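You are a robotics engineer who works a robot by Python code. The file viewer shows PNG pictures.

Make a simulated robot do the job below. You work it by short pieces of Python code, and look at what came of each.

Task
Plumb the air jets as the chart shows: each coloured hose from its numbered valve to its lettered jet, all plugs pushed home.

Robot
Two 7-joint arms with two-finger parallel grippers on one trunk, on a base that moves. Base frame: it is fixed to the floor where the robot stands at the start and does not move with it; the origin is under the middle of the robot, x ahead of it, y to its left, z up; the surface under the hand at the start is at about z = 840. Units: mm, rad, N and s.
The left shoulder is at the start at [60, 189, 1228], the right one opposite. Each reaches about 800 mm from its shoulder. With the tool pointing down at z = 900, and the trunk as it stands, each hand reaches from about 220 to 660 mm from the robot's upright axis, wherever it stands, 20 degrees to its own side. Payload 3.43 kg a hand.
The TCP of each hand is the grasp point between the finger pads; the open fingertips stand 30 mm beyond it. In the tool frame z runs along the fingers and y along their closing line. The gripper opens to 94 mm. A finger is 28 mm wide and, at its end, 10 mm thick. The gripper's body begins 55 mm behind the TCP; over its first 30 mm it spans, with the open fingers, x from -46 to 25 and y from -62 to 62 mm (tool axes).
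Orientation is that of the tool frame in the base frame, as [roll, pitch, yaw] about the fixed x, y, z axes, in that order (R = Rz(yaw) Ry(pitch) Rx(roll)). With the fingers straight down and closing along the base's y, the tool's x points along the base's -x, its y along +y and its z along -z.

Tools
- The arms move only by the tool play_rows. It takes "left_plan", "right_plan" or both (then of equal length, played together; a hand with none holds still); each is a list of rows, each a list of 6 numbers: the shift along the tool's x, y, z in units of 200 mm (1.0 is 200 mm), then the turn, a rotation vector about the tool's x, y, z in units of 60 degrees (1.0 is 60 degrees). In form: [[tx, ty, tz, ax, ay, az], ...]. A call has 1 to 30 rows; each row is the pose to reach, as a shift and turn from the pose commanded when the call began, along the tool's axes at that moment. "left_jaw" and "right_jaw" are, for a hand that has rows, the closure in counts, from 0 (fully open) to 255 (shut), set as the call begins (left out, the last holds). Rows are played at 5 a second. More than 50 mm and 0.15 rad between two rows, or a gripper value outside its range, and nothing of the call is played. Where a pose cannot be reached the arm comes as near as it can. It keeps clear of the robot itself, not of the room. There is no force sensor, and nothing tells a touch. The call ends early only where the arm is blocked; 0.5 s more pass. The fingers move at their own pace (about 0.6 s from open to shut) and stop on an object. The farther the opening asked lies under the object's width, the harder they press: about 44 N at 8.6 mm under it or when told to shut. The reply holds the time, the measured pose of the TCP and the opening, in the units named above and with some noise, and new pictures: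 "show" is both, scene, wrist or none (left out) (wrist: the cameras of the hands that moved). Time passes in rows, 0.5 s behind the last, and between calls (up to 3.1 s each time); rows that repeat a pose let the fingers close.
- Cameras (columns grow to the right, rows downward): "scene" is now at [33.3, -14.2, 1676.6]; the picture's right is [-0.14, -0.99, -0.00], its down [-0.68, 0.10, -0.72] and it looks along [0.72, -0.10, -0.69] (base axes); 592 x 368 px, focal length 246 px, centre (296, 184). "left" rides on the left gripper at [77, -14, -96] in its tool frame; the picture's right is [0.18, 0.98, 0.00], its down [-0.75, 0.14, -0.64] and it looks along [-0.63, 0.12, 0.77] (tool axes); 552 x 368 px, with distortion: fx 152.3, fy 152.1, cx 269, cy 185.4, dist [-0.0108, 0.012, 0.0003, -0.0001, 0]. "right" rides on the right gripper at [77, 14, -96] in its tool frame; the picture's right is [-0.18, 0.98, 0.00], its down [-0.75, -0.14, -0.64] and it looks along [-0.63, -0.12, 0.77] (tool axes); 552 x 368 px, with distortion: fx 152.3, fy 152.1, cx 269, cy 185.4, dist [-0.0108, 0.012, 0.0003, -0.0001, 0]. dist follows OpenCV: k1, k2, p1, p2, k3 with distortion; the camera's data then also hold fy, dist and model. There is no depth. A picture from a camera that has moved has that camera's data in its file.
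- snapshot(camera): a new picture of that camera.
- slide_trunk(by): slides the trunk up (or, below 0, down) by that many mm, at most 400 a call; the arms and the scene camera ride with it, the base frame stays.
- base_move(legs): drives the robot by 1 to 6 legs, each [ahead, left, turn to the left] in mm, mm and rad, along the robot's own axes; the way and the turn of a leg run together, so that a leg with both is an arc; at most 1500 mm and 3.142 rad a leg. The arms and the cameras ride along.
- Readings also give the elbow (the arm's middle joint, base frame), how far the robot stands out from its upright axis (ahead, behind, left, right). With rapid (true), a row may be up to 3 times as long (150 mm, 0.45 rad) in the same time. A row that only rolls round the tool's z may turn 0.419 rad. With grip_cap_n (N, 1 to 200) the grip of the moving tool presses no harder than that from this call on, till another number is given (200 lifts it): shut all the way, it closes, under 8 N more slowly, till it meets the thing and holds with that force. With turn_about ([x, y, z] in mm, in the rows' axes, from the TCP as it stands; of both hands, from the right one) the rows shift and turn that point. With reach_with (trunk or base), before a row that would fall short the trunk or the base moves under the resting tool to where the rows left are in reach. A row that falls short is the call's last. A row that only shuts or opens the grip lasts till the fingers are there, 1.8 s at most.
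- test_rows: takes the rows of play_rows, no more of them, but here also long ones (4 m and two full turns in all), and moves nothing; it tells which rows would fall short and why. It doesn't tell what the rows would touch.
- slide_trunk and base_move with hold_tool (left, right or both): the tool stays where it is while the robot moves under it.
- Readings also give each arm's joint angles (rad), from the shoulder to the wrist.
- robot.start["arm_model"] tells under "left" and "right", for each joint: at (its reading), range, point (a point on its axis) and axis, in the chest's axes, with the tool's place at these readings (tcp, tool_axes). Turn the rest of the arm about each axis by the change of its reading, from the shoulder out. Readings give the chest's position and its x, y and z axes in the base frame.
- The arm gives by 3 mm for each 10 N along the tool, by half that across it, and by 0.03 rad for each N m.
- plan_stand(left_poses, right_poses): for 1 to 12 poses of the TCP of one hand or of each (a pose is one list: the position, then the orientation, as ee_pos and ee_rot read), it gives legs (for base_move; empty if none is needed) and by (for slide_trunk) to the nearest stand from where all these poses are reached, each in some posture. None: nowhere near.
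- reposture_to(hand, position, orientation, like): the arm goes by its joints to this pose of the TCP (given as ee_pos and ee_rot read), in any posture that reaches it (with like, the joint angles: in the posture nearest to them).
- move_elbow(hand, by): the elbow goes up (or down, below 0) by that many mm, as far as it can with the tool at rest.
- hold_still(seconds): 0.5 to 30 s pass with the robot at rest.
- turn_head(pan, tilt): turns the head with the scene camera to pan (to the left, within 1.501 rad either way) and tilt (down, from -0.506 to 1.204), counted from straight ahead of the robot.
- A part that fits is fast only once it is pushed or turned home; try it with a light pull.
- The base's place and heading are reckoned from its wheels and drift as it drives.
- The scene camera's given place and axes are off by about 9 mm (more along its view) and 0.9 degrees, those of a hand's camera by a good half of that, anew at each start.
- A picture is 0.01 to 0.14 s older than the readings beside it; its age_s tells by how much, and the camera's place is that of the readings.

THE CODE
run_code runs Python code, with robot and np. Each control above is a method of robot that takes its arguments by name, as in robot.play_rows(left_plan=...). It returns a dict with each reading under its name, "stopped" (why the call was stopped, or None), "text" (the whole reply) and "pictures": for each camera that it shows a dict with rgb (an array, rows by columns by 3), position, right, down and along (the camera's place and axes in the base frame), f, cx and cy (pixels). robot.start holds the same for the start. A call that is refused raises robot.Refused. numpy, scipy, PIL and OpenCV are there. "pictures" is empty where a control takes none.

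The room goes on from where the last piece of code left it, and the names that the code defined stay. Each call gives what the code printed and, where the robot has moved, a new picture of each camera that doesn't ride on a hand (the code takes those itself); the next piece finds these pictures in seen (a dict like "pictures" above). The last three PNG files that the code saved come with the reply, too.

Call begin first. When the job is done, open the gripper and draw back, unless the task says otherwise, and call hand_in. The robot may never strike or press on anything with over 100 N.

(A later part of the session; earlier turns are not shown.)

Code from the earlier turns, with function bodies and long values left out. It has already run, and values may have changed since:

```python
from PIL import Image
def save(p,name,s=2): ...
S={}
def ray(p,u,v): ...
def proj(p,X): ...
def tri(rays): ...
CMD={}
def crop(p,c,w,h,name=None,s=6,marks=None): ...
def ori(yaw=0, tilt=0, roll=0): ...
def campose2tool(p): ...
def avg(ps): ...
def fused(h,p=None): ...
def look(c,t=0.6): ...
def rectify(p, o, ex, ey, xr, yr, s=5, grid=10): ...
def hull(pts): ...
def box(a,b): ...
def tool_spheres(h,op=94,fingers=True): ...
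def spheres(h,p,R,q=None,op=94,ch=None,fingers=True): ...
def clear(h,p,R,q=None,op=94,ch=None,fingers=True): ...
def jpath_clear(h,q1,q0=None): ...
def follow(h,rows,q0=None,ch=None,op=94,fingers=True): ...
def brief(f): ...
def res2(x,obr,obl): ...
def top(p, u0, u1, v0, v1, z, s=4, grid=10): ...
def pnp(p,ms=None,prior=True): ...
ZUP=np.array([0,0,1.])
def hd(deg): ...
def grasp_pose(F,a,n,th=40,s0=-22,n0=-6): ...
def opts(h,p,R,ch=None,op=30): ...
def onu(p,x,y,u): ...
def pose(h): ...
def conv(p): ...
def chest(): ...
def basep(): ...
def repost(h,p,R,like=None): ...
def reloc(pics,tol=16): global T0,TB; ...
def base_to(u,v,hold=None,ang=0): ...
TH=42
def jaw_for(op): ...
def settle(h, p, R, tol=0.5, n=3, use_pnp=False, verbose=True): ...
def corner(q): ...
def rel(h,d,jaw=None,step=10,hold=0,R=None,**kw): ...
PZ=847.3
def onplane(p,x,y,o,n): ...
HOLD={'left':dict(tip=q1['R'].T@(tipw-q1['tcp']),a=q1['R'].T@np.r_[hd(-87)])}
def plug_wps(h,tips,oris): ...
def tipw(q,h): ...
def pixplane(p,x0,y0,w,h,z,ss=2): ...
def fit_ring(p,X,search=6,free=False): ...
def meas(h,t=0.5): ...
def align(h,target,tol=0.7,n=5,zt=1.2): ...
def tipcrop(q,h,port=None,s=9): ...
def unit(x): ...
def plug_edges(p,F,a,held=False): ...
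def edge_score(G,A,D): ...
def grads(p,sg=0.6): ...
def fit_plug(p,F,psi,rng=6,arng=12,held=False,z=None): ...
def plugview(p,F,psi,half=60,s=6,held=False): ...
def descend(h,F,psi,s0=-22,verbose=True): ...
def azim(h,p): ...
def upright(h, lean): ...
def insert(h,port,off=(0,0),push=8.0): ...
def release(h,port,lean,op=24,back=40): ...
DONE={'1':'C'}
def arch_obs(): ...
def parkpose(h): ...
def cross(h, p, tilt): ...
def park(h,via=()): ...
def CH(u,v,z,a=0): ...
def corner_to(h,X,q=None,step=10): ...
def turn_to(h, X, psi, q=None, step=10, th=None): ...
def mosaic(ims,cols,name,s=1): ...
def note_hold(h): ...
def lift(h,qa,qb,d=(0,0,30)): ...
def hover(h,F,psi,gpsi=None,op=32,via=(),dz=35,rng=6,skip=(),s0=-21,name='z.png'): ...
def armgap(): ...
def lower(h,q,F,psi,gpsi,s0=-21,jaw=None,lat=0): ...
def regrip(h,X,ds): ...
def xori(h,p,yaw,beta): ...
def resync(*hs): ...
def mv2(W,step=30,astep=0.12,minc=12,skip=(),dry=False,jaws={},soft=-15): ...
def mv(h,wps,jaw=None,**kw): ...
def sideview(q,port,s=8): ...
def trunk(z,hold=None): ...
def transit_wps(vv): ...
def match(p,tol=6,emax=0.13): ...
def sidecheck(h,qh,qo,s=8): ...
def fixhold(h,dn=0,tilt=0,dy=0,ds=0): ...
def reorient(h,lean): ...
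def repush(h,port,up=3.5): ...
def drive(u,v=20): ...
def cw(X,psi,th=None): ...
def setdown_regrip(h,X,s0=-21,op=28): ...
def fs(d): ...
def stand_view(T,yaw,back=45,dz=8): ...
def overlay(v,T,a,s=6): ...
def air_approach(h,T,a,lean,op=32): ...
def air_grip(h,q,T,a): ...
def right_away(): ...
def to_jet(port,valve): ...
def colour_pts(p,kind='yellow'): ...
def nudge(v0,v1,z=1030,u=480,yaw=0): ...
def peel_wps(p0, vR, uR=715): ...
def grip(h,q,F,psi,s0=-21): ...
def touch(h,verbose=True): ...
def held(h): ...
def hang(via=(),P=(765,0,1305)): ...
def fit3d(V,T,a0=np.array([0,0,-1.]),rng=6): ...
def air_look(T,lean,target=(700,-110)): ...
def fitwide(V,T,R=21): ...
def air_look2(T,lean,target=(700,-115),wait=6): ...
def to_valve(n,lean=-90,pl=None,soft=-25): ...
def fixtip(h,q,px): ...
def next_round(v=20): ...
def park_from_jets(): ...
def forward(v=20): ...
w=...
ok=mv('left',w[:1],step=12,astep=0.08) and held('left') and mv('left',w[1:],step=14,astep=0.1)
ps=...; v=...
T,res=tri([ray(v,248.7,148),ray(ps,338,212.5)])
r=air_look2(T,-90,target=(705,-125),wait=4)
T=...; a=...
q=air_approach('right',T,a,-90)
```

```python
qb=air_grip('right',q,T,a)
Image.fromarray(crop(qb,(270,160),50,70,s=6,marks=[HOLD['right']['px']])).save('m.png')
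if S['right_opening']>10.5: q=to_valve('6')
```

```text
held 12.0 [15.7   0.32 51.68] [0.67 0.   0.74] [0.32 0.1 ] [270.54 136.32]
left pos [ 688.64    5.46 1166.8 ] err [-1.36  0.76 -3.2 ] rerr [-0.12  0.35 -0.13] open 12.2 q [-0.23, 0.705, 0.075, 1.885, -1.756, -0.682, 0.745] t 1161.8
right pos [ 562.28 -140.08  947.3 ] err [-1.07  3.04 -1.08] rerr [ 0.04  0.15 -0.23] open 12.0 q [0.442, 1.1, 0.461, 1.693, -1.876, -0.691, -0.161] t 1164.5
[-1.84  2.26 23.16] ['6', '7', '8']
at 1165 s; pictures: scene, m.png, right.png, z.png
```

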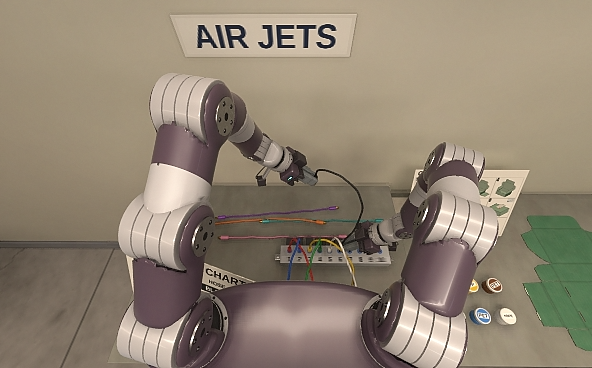

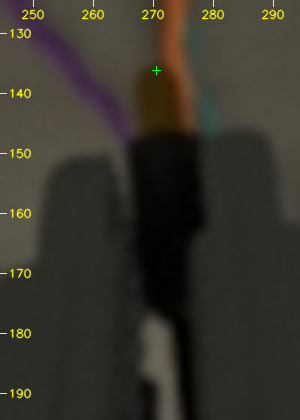

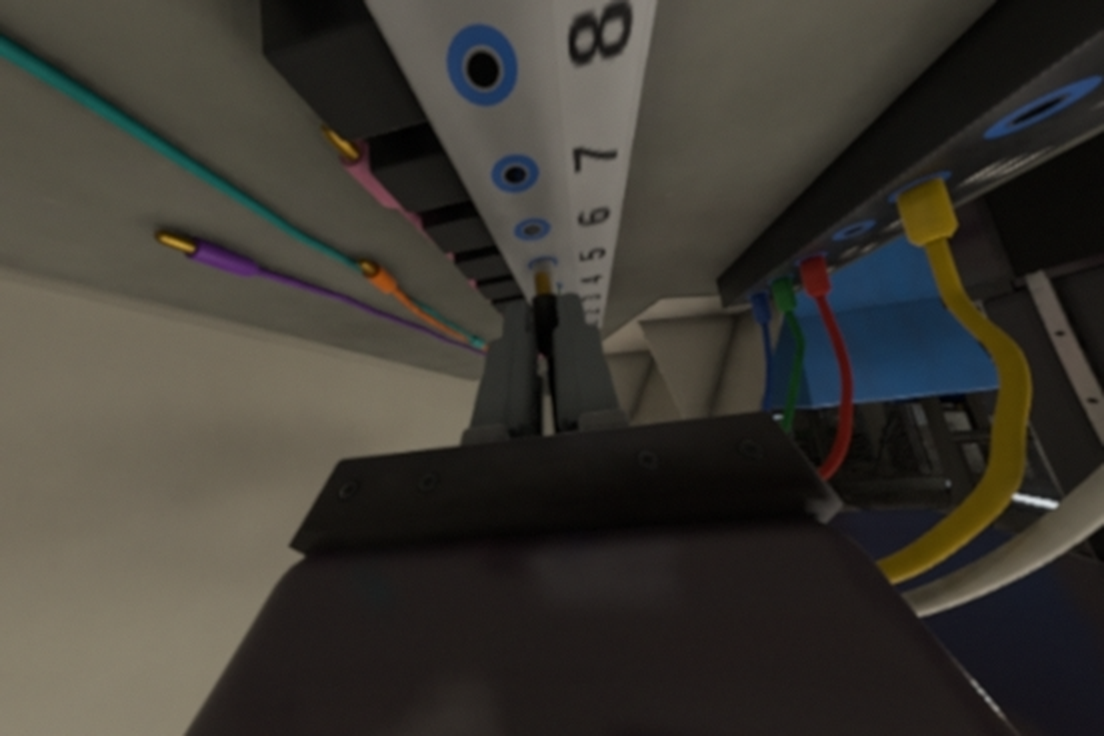

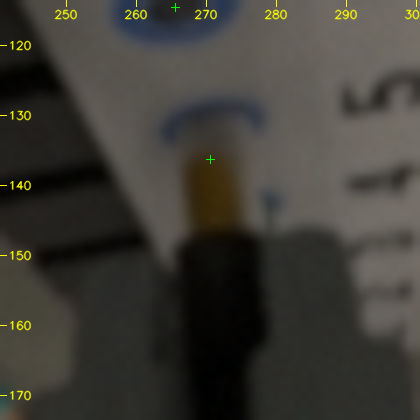

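```python
fixtip('right',q,(270.4,135.4))
ok,q=insert('right','6',(-0.2,0.7));print(ok)
```

```text
fixtip [ 1.01 -0.02] [16.37  0.29 52.42]
  err [  1.58  -1.56 -18.22] ['6', '7', '8'] 0.02
  err [-0.57  1.34  1.62] ['7', '8'] 0.01
  err [-0.46  0.34 -0.67] ['6', '7', '8'] 0.04
  cmd -2 tip [-0.55 -0.11 -2.59] 2 [ 0.02  0.1  -0.24]
  cmd -6 tip [-0.37 -0.01 -5.55] 2 [ 0.21  0.04 -0.23]
  cmd -11 tip [-0.39  0.02 -9.  ] 2 [ 0.41 -0.16 -0.29]
  cmd -16 tip [ -0.44  -0.35 -13.39] 2 [ 0.44 -0.02 -0.21]
  cmd -19.5 tip [ -0.48  -0.32 -14.16] 2 [ 0.89 -0.02 -0.17]
  cmd -22.5 tip [ -0.51  -0.23 -14.24] 2 [ 1.26 -0.03 -0.03]
  stop at -14.2 lag 8.3
True
at 1177 s; pictures: scene, m.png
```

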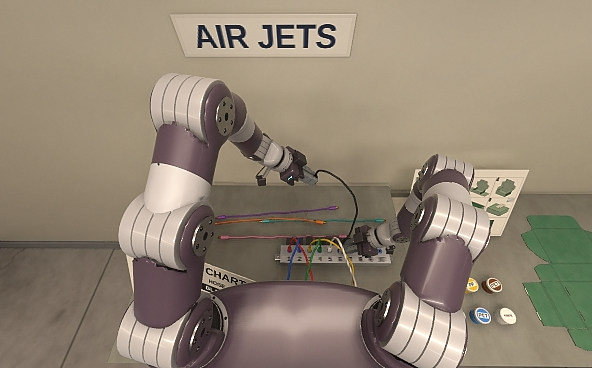

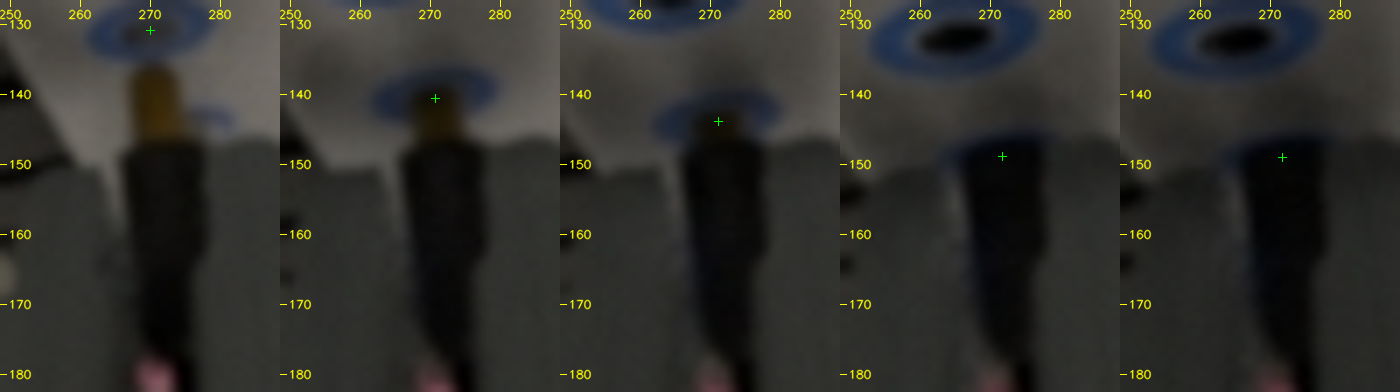

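```python
q=release('right','6',-90,op=30)
Image.fromarray(sideview(q,'6')).save('m.png')
right_away(); q=to_jet('D','6')
```

```text
right pos [ 678.65 -271.16 1143.2 ] err [-1.35 -1.16  3.2 ] rerr [-0.19  0.01  0.05] open 30.3 q [0.641, 0.773, 0.143, 1.737, -2.187, -0.932, 0.609] t 1183.4
left pos [ 689.5   -16.85 1169.9 ] err [-0.5   1.18 -0.1 ] rerr [ 0.01 -0.02  0.32] open 12.2 q [-0.302, 0.681, 0.093, 1.897, -1.606, -0.606, 0.738] t 1184.1
base None [-61.45  22.65   0.16] {}
left pos [ 330.31  -48.92 1119.8 ] err [ 0.31 -0.9  -0.2 ] rerr [ 0.24  0.17 -0.29] open 12.2 q [-0.929, 0.585, 0.372, 1.983, 1.14, -0.625, -0.284] t 1190.2
reloc [1] [5.6928, 1.5206, -0.0] rms 0.0
too few
left pos [341.77 -47.46 948.3 ] err [ 2.54 -0.02 -1.77] rerr [0.15 0.18 0.15] open 12.2 q [-0.902, 1.075, 0.511, 1.552, 0.902, -0.723, -0.005] t 1193.7
[ 5.73  1.28 25.38] ['D', 'F', 'H', 'I'] [-61.36  22.68   0.16]
at 1194 s; pictures: scene, m.png, left.png, z.png
```

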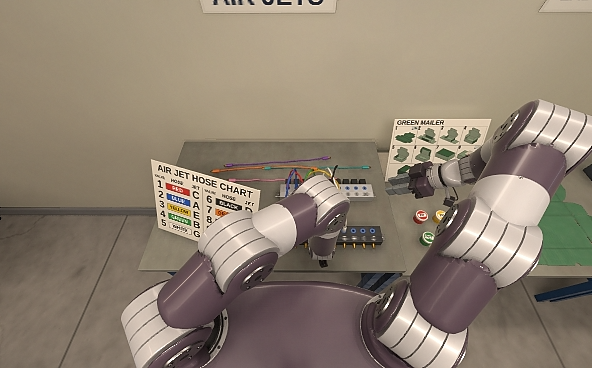

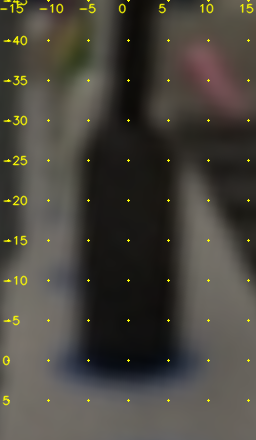

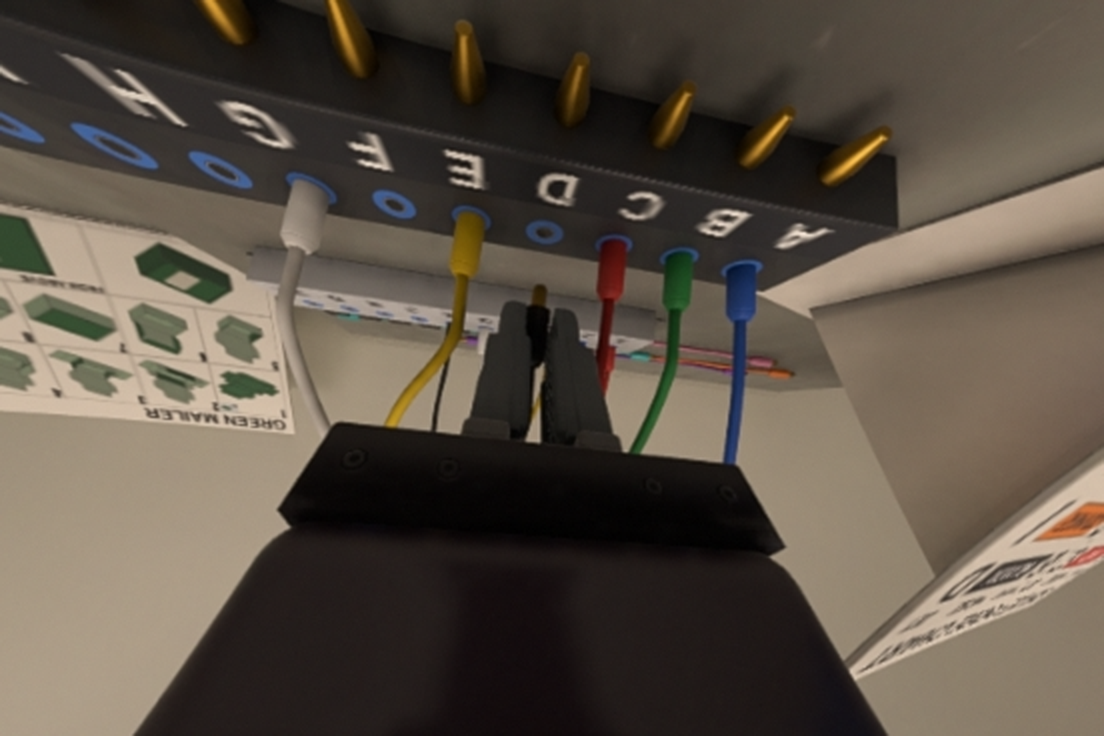

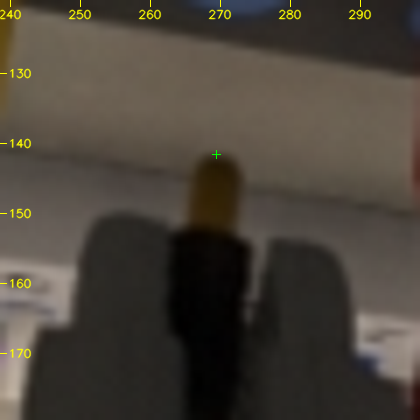

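```python
reloc([look('left',0)],14);resync()
ok,q=insert('left','D',(0.5,-0.4));print(ok)
```

```text
reloc [4] [5.305, 0.621, -0.0027] rms 0.2
  err [ -5.64  -1.62 -21.18] ['D', 'F', 'H', 'I'] 0.03
  err [ 0.66 -0.22  2.03] ['F', 'H', 'I'] 0.03
  err [ 0.12 -0.48 -0.22] ['D', 'F', 'H', 'I'] 0.03
  cmd -2 tip [ 0.92 -1.36 -1.44] 3 [-0.02 -0.05  0.04]
  cmd -6 tip [ 0.3  -0.84 -4.42] 3 [-0.19 -0.17 -0.01]
  cmd -11 tip [ 0.48 -0.94 -8.06] 2 [-0.05 -0.38  0.09]
  cmd -16 tip [  0.44  -1.01 -11.99] 2 [-0.05 -0.57  0.12]
  cmd -19.5 tip [  0.24  -0.87 -14.11] 2 [-0.15 -0.7   0.08]
  cmd -22.5 tip [  0.41  -0.96 -14.19] 2 [-0.03 -1.26  0.32]
  stop at -14.2 lag 8.3
True
at 1207 s; pictures: scene, m.png
```

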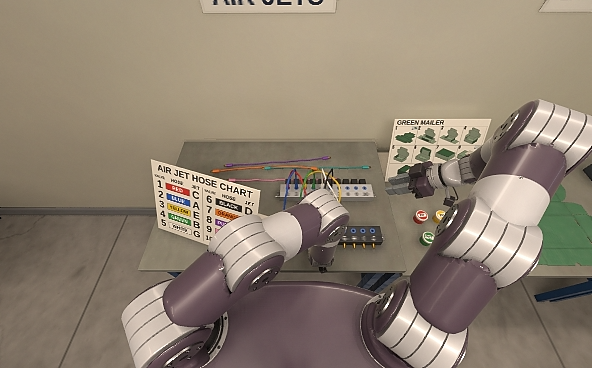

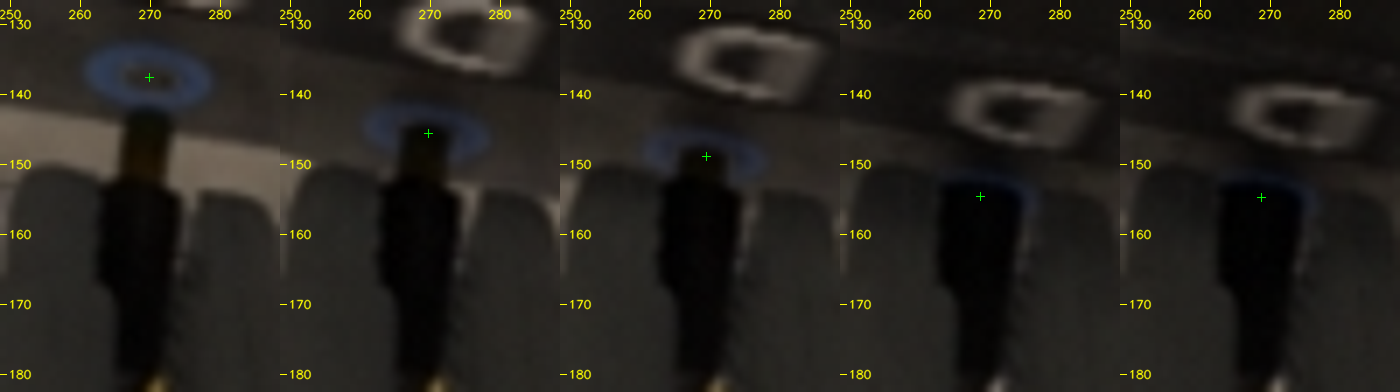

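```python
q=release('left','D',180)
mosaic([sideview(q,p) for p in 'DG'],2,'m.png');DONE['6']='D';arch_obs()
resync();ok=park('right') and park_from_jets();print(ok)
if ok: forward(20)
```

```text
right pos [ 335.1  -306.28 1223.5 ] err [ 0.82 -1.01 -1.9 ] rerr [ 0.25 -0.09  0.09] open 30.3 q [0.41, 0.326, 0.162, 1.934, 0.003, 0.717, -0.061] t 1215.4
left pos [ 336.13  357.49 1223.2 ] err [ 1.85  2.75 -1.8 ] rerr [ 0.18 -0.06 -0.15] open 24.2 q [0.4, 0.438, -0.028, 2.046, -0.002, 0.681, -0.056] t 1224.1
True
base None [218.97  18.93  -0.46] {}
right pos [ 670.6  -199.57 1059.6 ] err [ 0.6   0.43 -0.4 ] rerr [ 0.    0.34 -0.01] open 30.3 q [0.072, 0.698, 0.405, 1.66, 0.0, 0.382, -1.299] t 1231.0
reloc [5] [-5.226, 3.7555, 0.0043] rms 0.17
[ 215.78   21.46 1341.6 ] [213.14  21.6   -0.21]
at 1232 s; pictures: scene, m.png, z.png, scene.png
```

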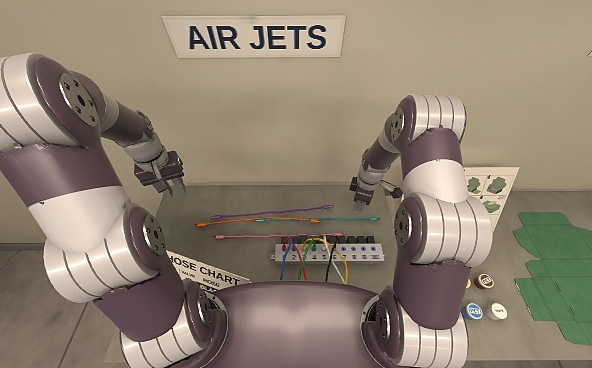

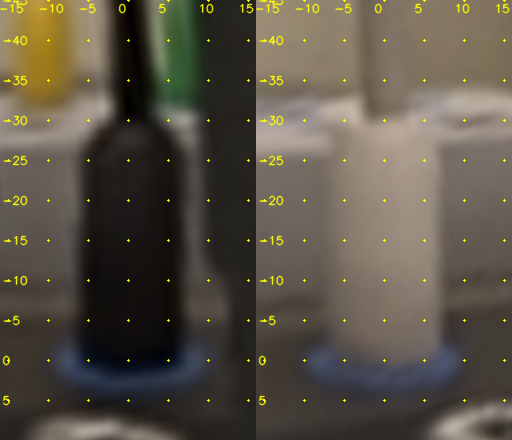

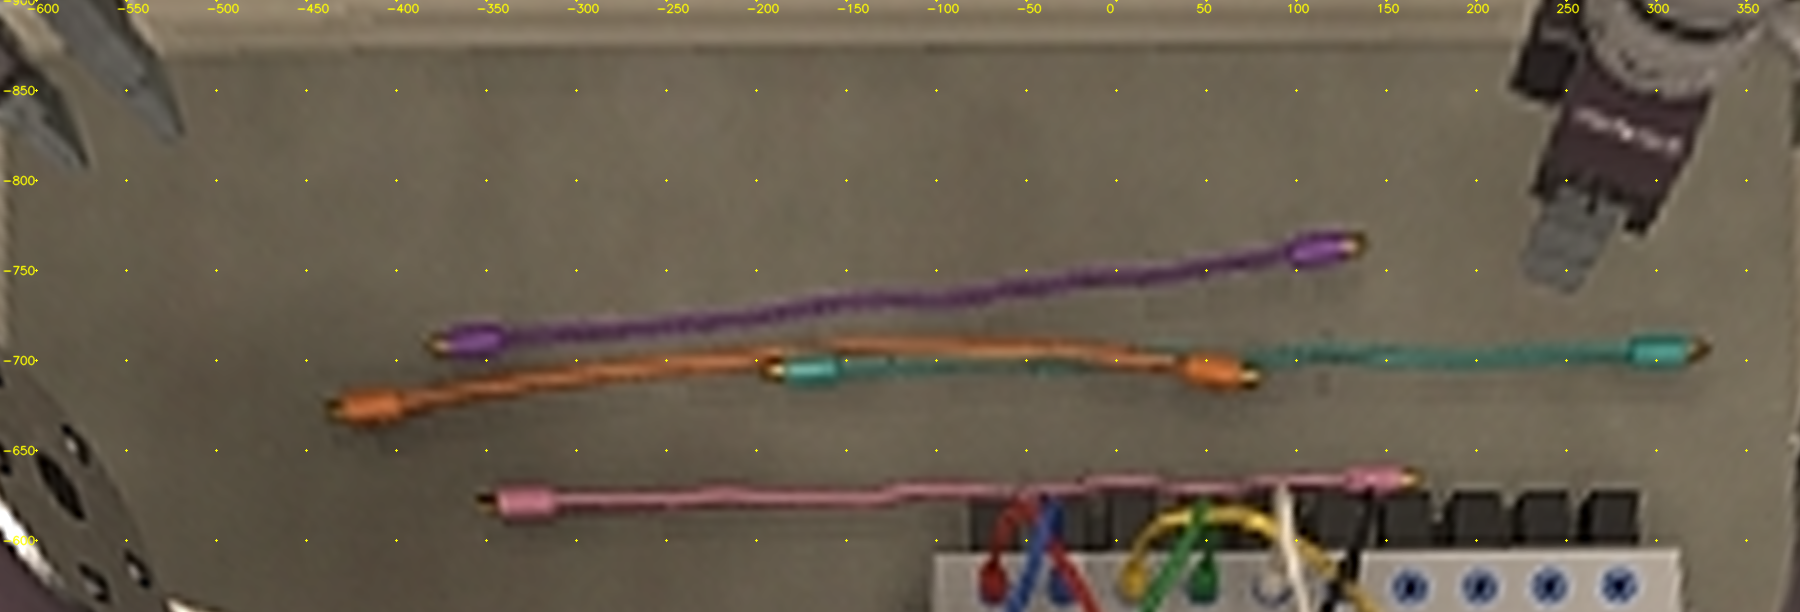

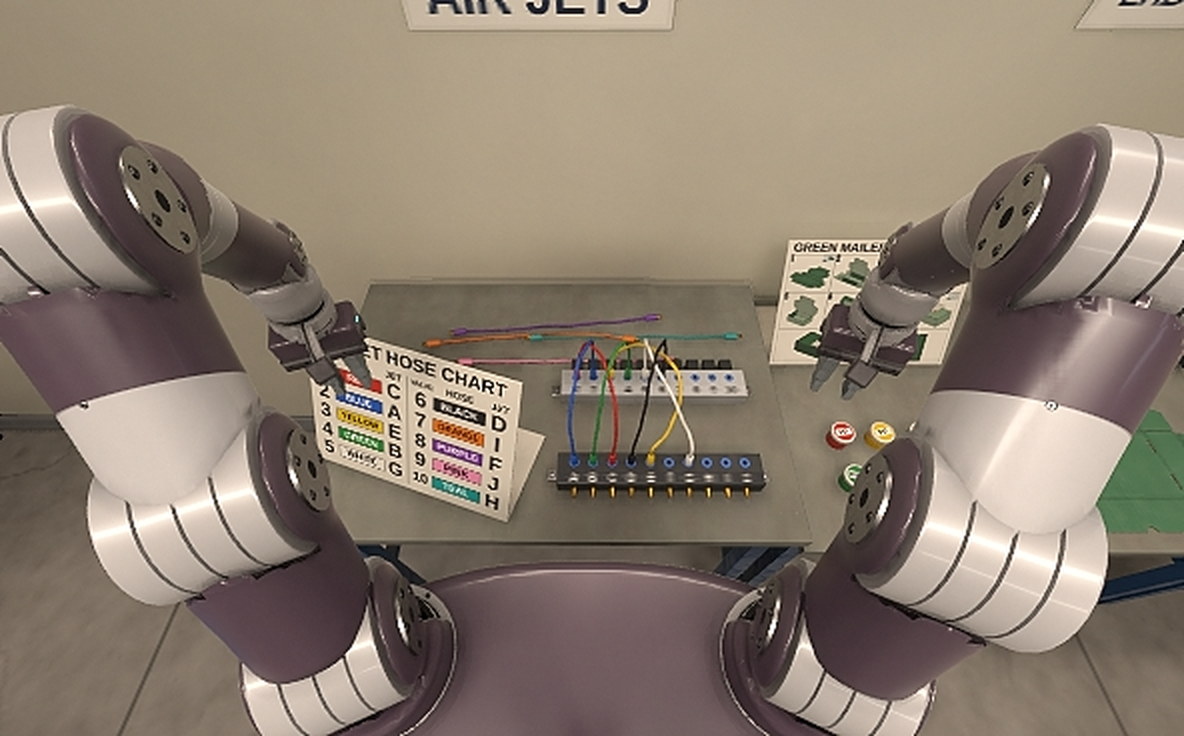

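```python
F=np.array([670,425,PZ]);psi=97
for gpsi in (97,90,85,80):
    gp,gR=grasp_pose(F+hd(psi)*-21,hd(gpsi),ZUP,TH,0,-7)
    print(gpsi,opts('left',gp,gR));mv('left',[([690,390,980],ori(-90,-35)),(gp+[0,0,35],gR),(gp,gR)],dry=True)
```

```text
97 ['+1 mg 0.07 [ 0.07  1.7   0.08  1.07 -1.26  0.89 -0.39] table 37', '-1 mg 0.44 [ 0.07  1.49  0.7   0.49  1.99 -0.95  2.57] table 37']
left {'ok': True, 'q': array([ 0.07,  1.62,  0.25,  0.94, -1.24,  0.9 , -0.42]), 'mg': np.float64(0.06), 'q6': np.float64(0.62)} {'table': 2}
90 ['+1 mg 0.12 [ 0.07  1.63  0.16  1.13 -1.44  0.84 -0.3 ] table 37', '-1 mg 0.41 [ 0.07  1.4   0.86  0.46  1.87 -0.89  2.59] table 37']
left {'ok': True, 'q': array([ 0.07,  1.59,  0.26,  1.06, -1.43,  0.85, -0.32]), 'mg': np.float64(0.11), 'q6': np.float64(0.62)} {'table': 2}
85 ['+1 mg 0.14 [ 0.08  1.55  0.29  1.11 -1.57  0.82 -0.24] table 37', '-1 mg 0.37 [ 0.08  1.35  0.94  0.47  1.76 -0.84  2.63] table 37']
left {'ok': True, 'q': array([ 0.08,  1.57,  0.26,  1.14, -1.57,  0.82, -0.24]), 'mg': np.float64(0.14), 'q6': np.float64(0.62)} {'table': 2}
80 ['+1 mg 0.16 [ 0.08  1.34  0.82  0.72 -1.58  0.8  -0.35] table 37', '-1 mg 0.35 [ 0.08  1.3   1.08  0.38  1.67 -0.81  2.62] table 37']
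left {'ok': True, 'q': array([ 0.08,  1.7 , -0.04,  1.4 , -1.75,  0.82, -0.11]), 'mg': np.float64(0.14), 'q6': np.float64(0.62)} {'table': 2}
at 1232 s; pictures: none, as the robot has not moved
```

```python
r=hover('left',[670,425],97,87,op=30,via=[([690,390,980],ori(-92,-35))],rng=9)
if r: q,F,psi=r
```

```text
left pos [671.89 389.69 901.5 ] err [ 0.   -1.55 -4.28] rerr [0.03 0.37 0.06] open 30.0 q [0.072, 1.463, 0.25, 1.258, -1.534, 0.831, -0.236] t 1237.1
plug [672.17 423.52 847.3 ] 96.9 1.48 rings 0 corner [672.13 403.52 871.84] chest [ 216.08   22.87 1340.5 ]
at 1238 s; pictures: scene, z.png
```

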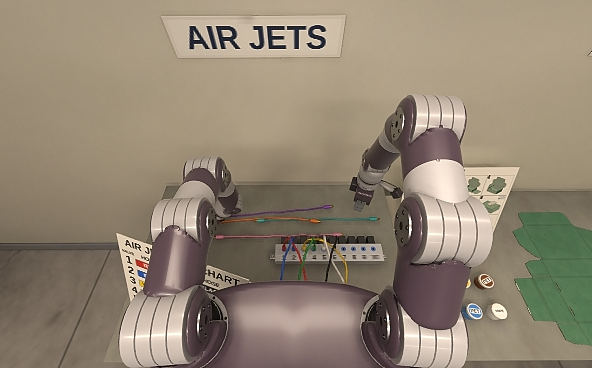

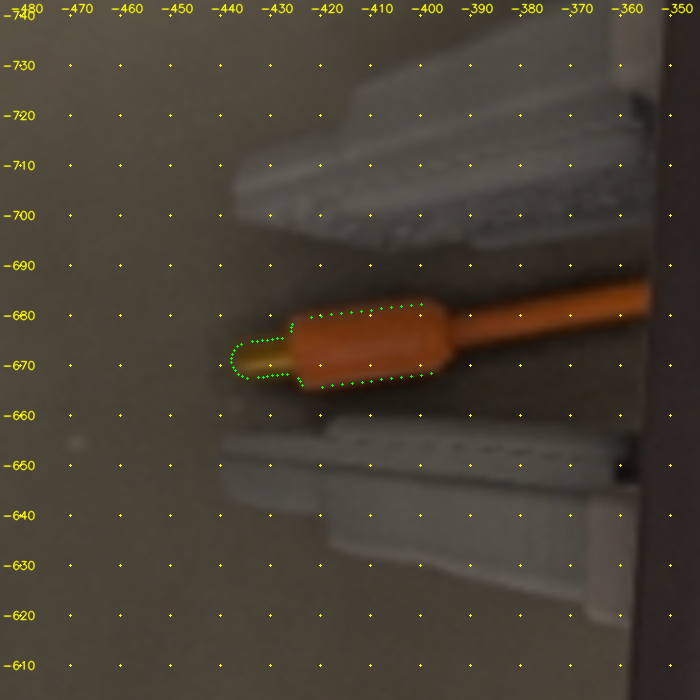

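```python
q,F,psi=lower('left',q,F,psi,88,s0=-19.5,jaw=26)
ok=grip('left',q,F,psi,-19.5);print(ok)
if ok:
    rel('left',[0,0,25],step=4);print(held('left'))
    resync('left'); w=peel_wps(CMD['left'][0],-35);print(w[0][0],w[1][0],w[3][0])
    mv('left',w,dry=True)
```

```text
low [673.71 403.92 846.34] [672.5  423.67 847.3 ] 97.4 1.48
 touch [[840.4, 3.6]] -> 840.2
 down [675.43 404.95 840.23] s0 -18.7 lat -0.5
 held [674.72 404.63 850.85] open 12.2 tip [14.51  0.18 50.04] px [270.07 142.18] dpsi -2.8 s0 -20.0 1.46
 opening 12.2 12.2
True
True
[673.43 343.36 993.51] [ 673.43  265.   1060.  ] [np.float64(688.4341689176026), 175, 1160]
left {'ok': True, 'q': array([ 0.25,  0.75,  0.04,  1.92, -1.98, -0.82,  0.59]), 'mg': np.float64(0.2), 'q6': np.float64(0.08)} {'chart': 9, 'table': 59}
at 1251 s; pictures: scene, m.png
```

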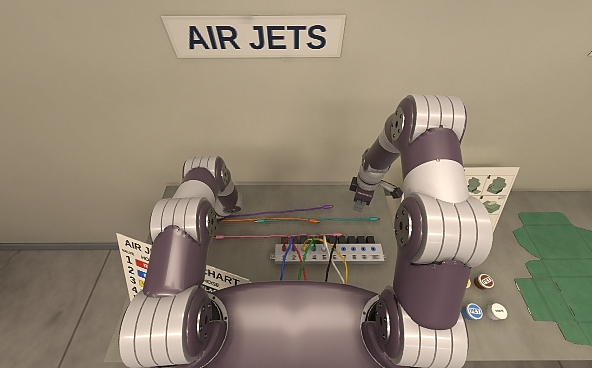

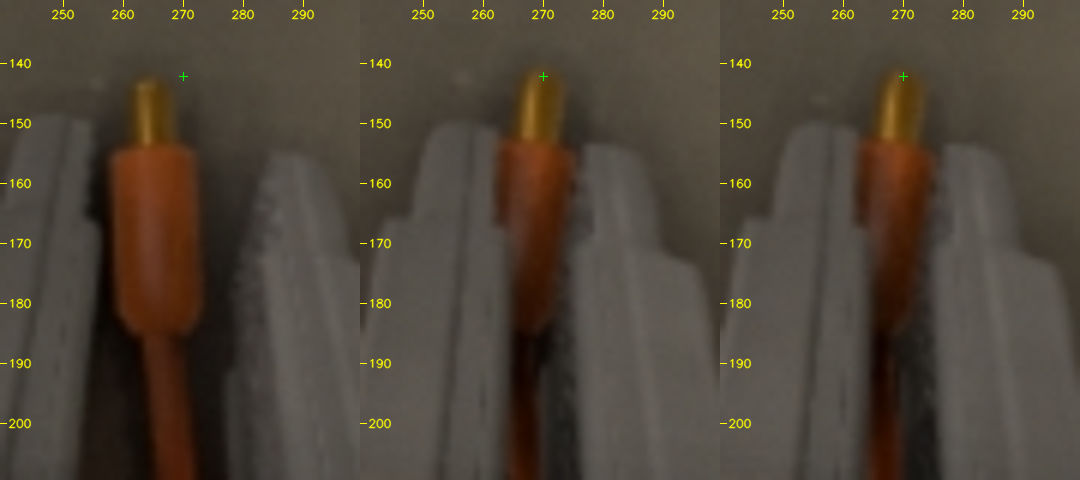

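```python
def peel_wps(p0,vR,u=730):
    p1=np.array([u,vR+300,1060.])
    return [((p0+p1)/2+[0,15,10],ori(-92,-30)),(p1,xori('left',p1,-95,-2)),(p1,xori('left',p1,-95,62)),([p1[0]+15,vR+210,1160],ori(-75,42))]
w=peel_wps(CMD['left'][0],-35)
ok=mv('left',w,dry=True)
ok=ok and mv('left',w[:1],step=12,astep=0.08) and held('left') and mv('left',w[1:],step=14,astep=0.1)
print(ok,held('left'));save(look('scene',0),'scene.png',2)
if ok: v,ps=hang(via=[([745,110,1240],None),([745,60,1305],None)],P=(735,-10,1305))
```

```text
left {'ok': True, 'q': array([ 0.22,  0.77,  0.21,  1.55, -2.1 , -0.89,  0.82]), 'mg': np.float64(0.2), 'q6': np.float64(0.05)} {'table': 59}
arm gap 248
left pos [703.79 342.8  991.5 ] err [ 2.07 -0.56 -2.01] rerr [-0.09 -0.08 -0.3 ] open 12.2 q [0.068, 1.133, 0.178, 1.515, -1.161, 0.574, -0.6] t 1252.7
left pos [ 745.01  173.15 1157.8 ] err [ 0.01 -1.85 -2.2 ] rerr [ 0.01  0.2  -0.13] open 12.2 q [0.216, 0.935, -0.133, 1.749, -2.1, -0.883, 0.805] t 1260.2
True True
left pos [ 735.26  -11.43 1302.8 ] err [ 0.26 -1.43 -2.2 ] rerr [ 0.25 -0.11  0.08] open 12.2 q [-0.195, 0.688, -0.213, 1.717, -2.211, -0.887, 1.351] t 1266.8
right pos [ 597.19 -209.75 1000.5 ] err [ 0.07 -2.8  -2.1 ] rerr [ 0.1  -0.25  0.21] open 94.2 q [0.559, 0.681, 0.956, 1.513, -1.508, -0.738, -0.021] t 1272.4
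at 1275 s; pictures: scene, scene.png, z.png
```

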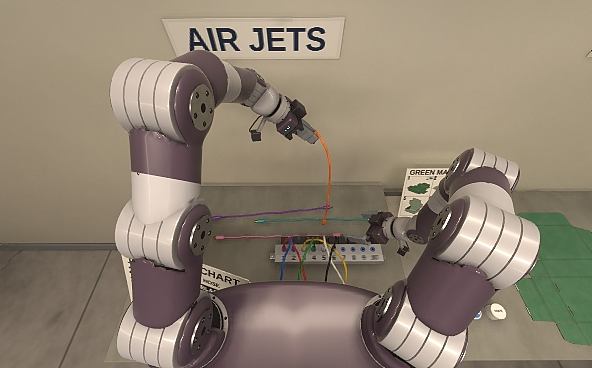

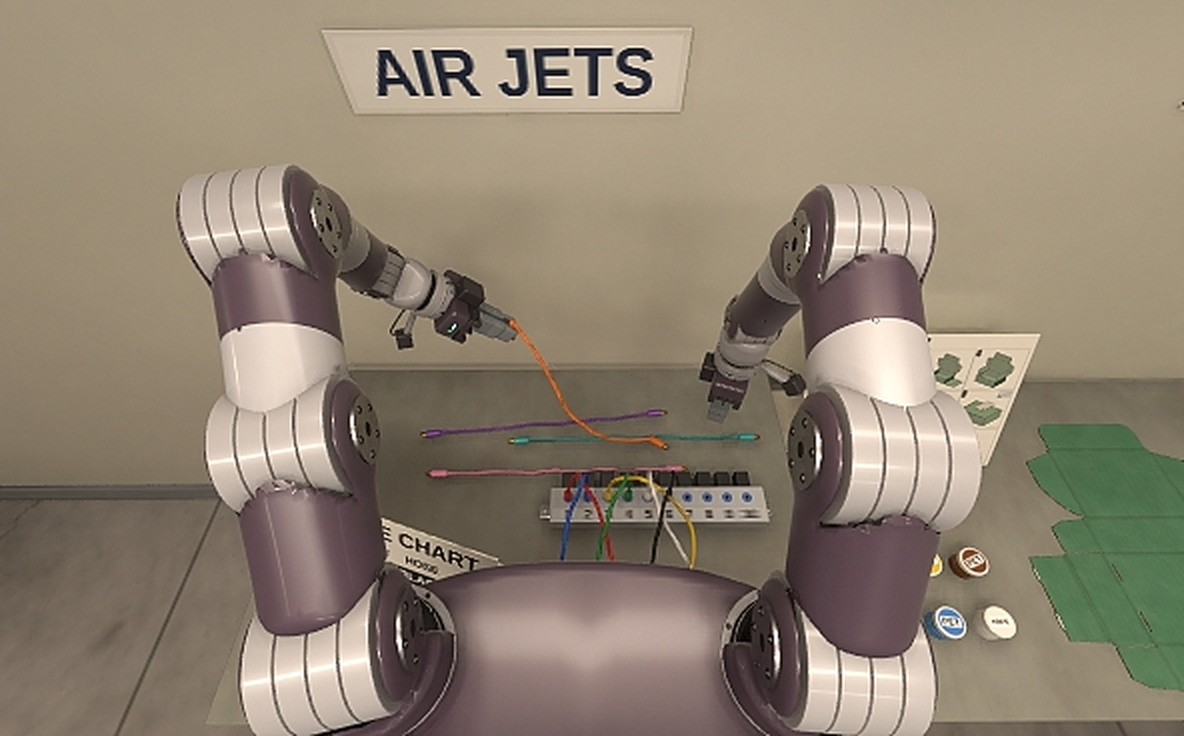

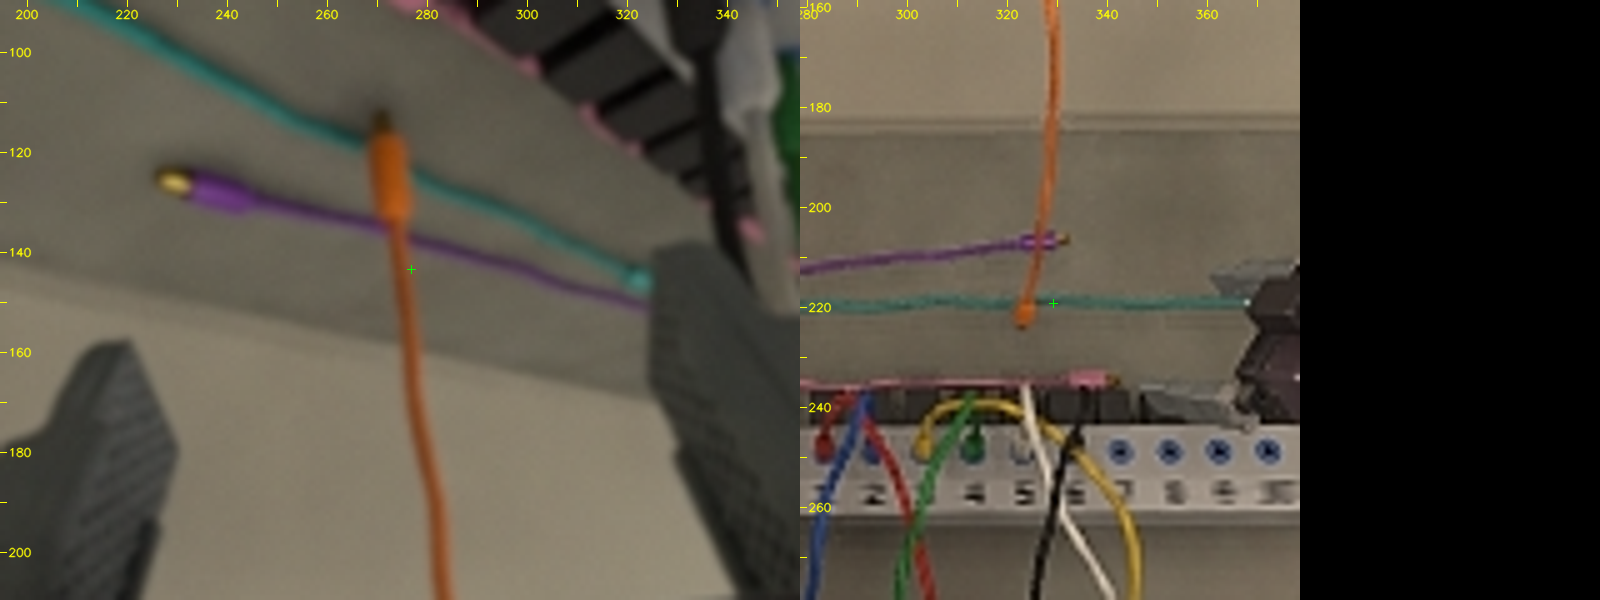

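```python
T,res=tri([ray(v,271,111.5),ray(ps,322.5,225.5)]);print(T,res)
pl=look('left',0);print(held('left'),S['left_opening'])
pr=look('right',0)
mosaic([crop(pl,(270,170),70,100,s=6,marks=[HOLD['left']['px']]),crop(ps,proj(ps,CMD['left'][0])[0],60,50,s=12)],2,'z.png')
```

```text
[678.54 -92.05 843.74] [3.464690552980589, 3.464690552980506]
True 12.2
at 1275 s; pictures: z.png
```

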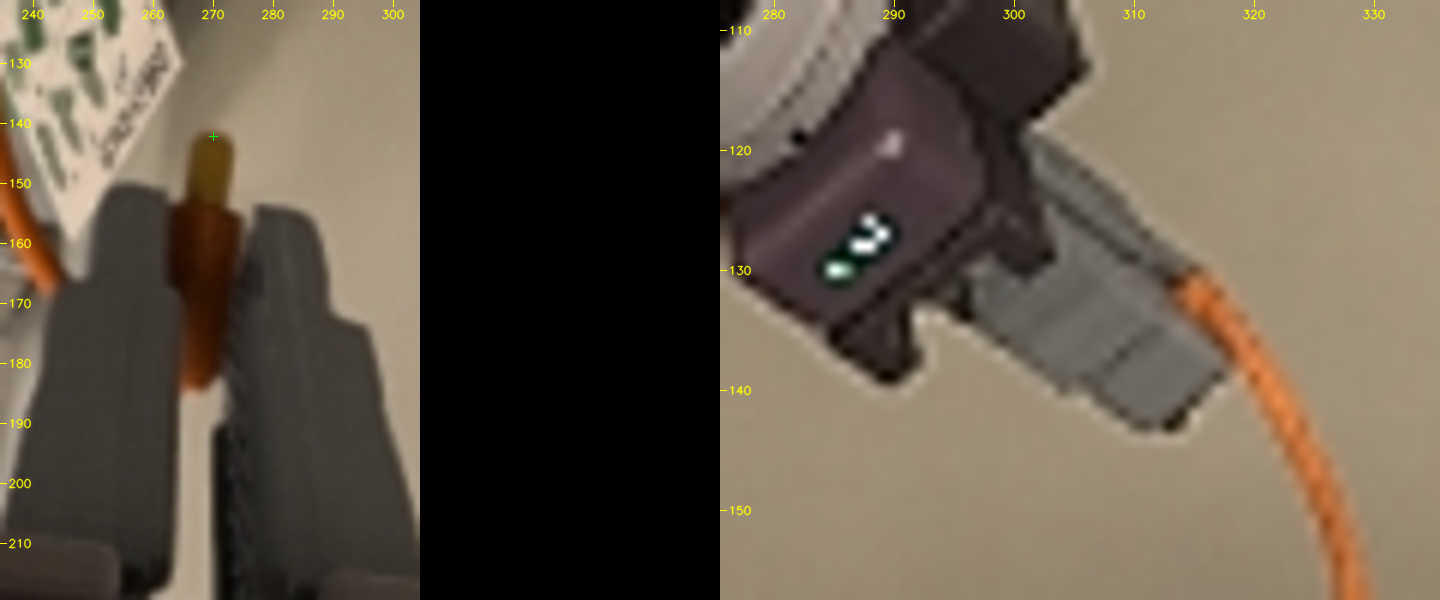

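```python
resync();ok=mv('left',[(CMD['left'][0]+[0,0,62],None)],step=8) and mv('left',[(CMD['left'][0]+[15,-35,0],None)],step=6)
T=T+[15,-35,68]
v=meas('right',4);ps=look('scene',0)
mosaic([crop(v,(275,150),160,120,s=5,marks=proj(v,T)),crop(ps,proj(ps,T)[0],100,120,s=5,marks=proj(ps,T))],2,'z.png')
```

```text
left pos [ 735.98  -11.89 1365.1 ] err [ 0.28  0.02 -0.09] rerr [ 0.03 -0.04  0.09] open 12.2 q [-0.195, 0.641, -0.253, 1.642, -2.304, -0.99, 1.506] t 1277.4
left pos [ 751.68  -47.31 1365.1 ] err [ 0.98 -0.4  -0.09] rerr [0.02 0.05 0.01] open 12.2 q [-0.262, 0.716, -0.262, 1.522, -2.33, -0.983, 1.604] t 1279.3
at 1283 s; pictures: scene, z.png
```

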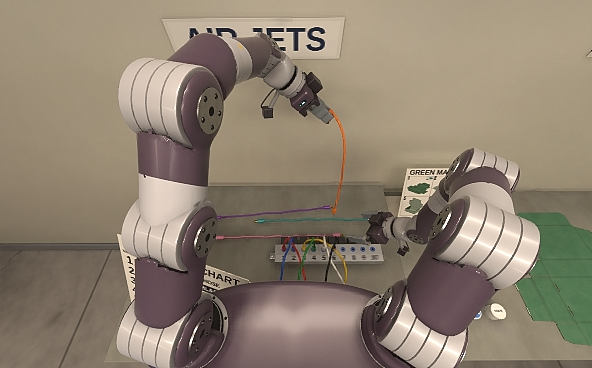

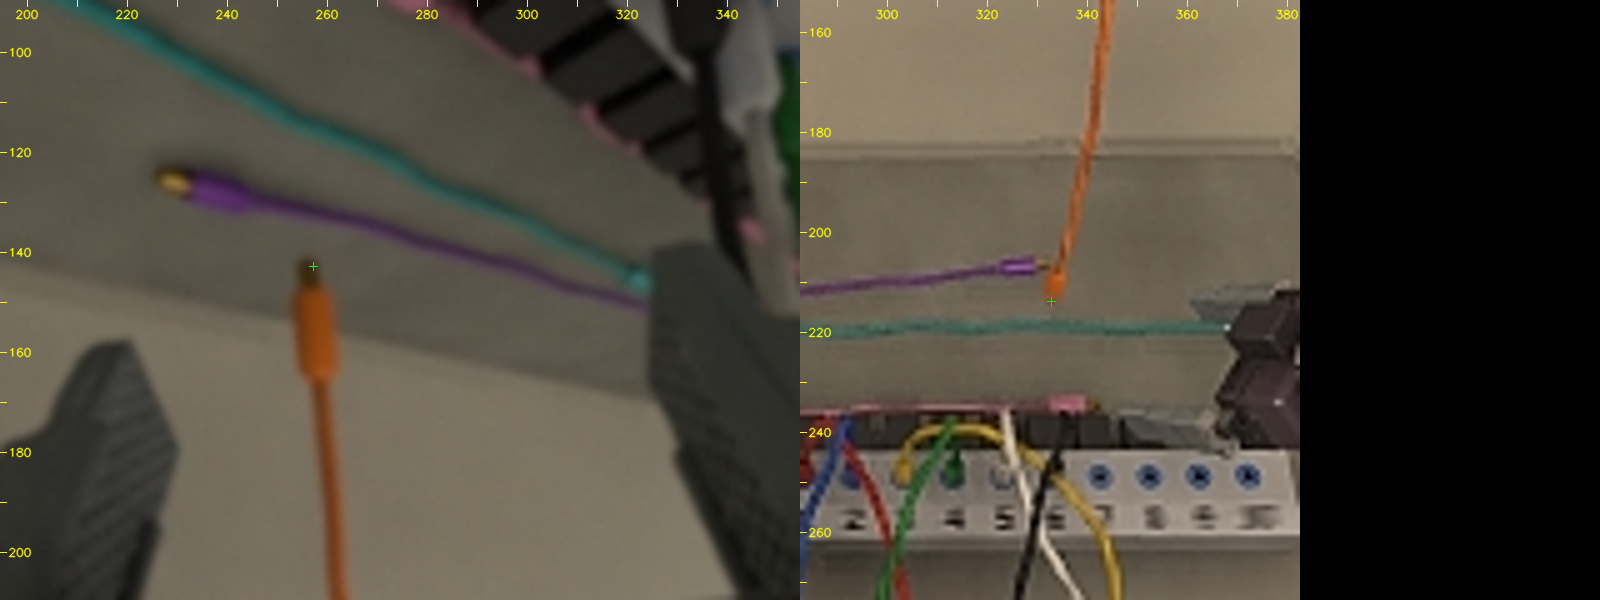

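```python
T,res=tri([ray(v,256.3,141),ray(ps,333,215)]);print(T,res)
r=air_look2(T,-90,target=T[:2],wait=1)
if r: V,T,a=r
```

```text
[ 691.34 -128.8   908.7 ] [1.6457674759176344, 1.6457674759177467]
right pos [ 641.98 -192.21  977.9 ] err [ 1.95  2.27 -0.4 ] rerr [ 0.25 -0.05 -0.05] open 94.2 q [0.438, 0.798, 0.916, 1.388, -1.389, -0.73, 0.061] t 1285.4
right pos [ 716.86 -201.86  967.3 ] err [ 1.3   1.46 -1.  ] rerr [ 0.32  0.31 -0.11] open 94.2 q [0.326, 1.482, 0.202, 0.766, -2.539, -1.25, 0.571] t 1288.6
right pos [ 691.42 -206.02  970.  ] err [0.08 1.13 1.7 ] rerr [ 0.06  0.2  -0.27] open 94.2 q [0.396, 1.227, 0.417, 1.058, -2.297, -0.974, 0.497] t 1290.3
tip [ 696.44 -128.29  908.62] [ 0.03  0.02 -1.  ] 1.53 [0, 3, 2]
at 1291 s; pictures: scene, z.png
```

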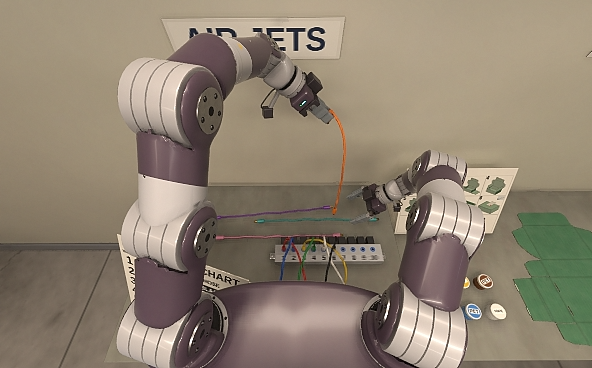

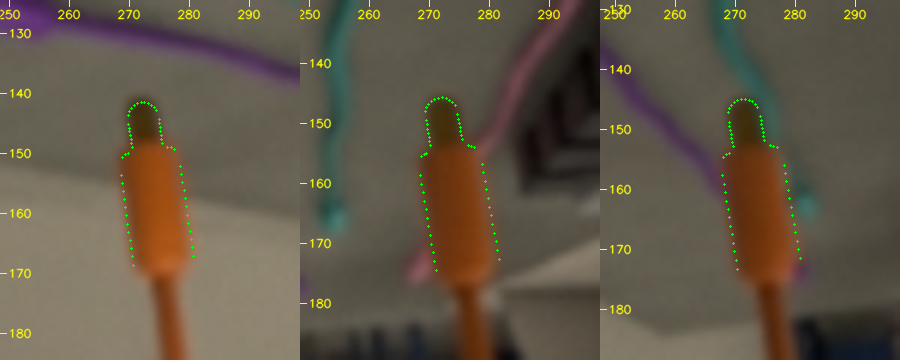

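```python
print([np.round(v_['tcp']-v_['fused'],2) for v_ in V])
q=air_approach('right',T,a,-90);print(q['tcp']-q['fused'])
mosaic([overlay(q,T,a),crop(q,(270,170),60,80,s=4)],2,'z.png')
```

```text
[array([0., 0., 0.]), array([ 0.02, -0.56,  0.58]), array([ 0.13, -0.28,  0.04])]
  e [-0.88 25.91  1.5 ] 2
  e [ 1.11 -0.84  0.43] 1
  e [ 0.26  1.15 -1.21] 1
  e [ 0.35 -0.19  0.34] 1
[-0.32 -0.22  0.02]
at 1297 s; pictures: scene, z.png
```

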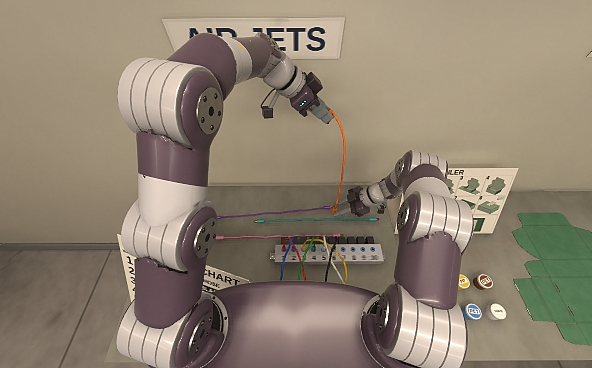

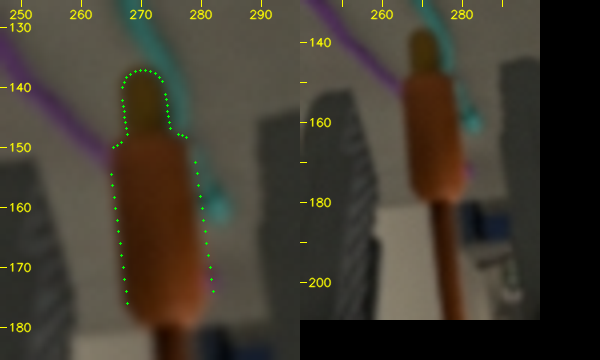

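```python
qb=air_grip('right',q,T,a)
Image.fromarray(crop(qb,(270,160),50,70,s=6,marks=[HOLD['right']['px']])).save('m.png')
if S['right_opening']>10.5: q=to_valve('7',pl=[690,-30,1190])
```

```text
held 12.3 [15.13 -0.03 50.4 ] [0.67 0.   0.75] [-0.03  0.07] [270.31 137.42]
left pos [ 690.22  -28.32 1190.3 ] err [0.22 1.68 0.3 ] rerr [ 0.24 -0.03  0.01] open 12.2 q [-0.26, 0.719, 0.012, 1.878, -1.787, -0.667, 0.831] t 1302.0
right pos [ 564.18 -180.58  945.6 ] err [ 0.82 -0.95 -1.49] rerr [ 0.16 -0.15 -0.3 ] open 12.3 q [0.476, 1.002, 0.747, 1.374, -2.059, -0.74, 0.019] t 1305.1
[-0.46 -0.24 21.42] ['7', '8', '9', 'F']
at 1306 s; pictures: scene, m.png, right.png, z.png
```

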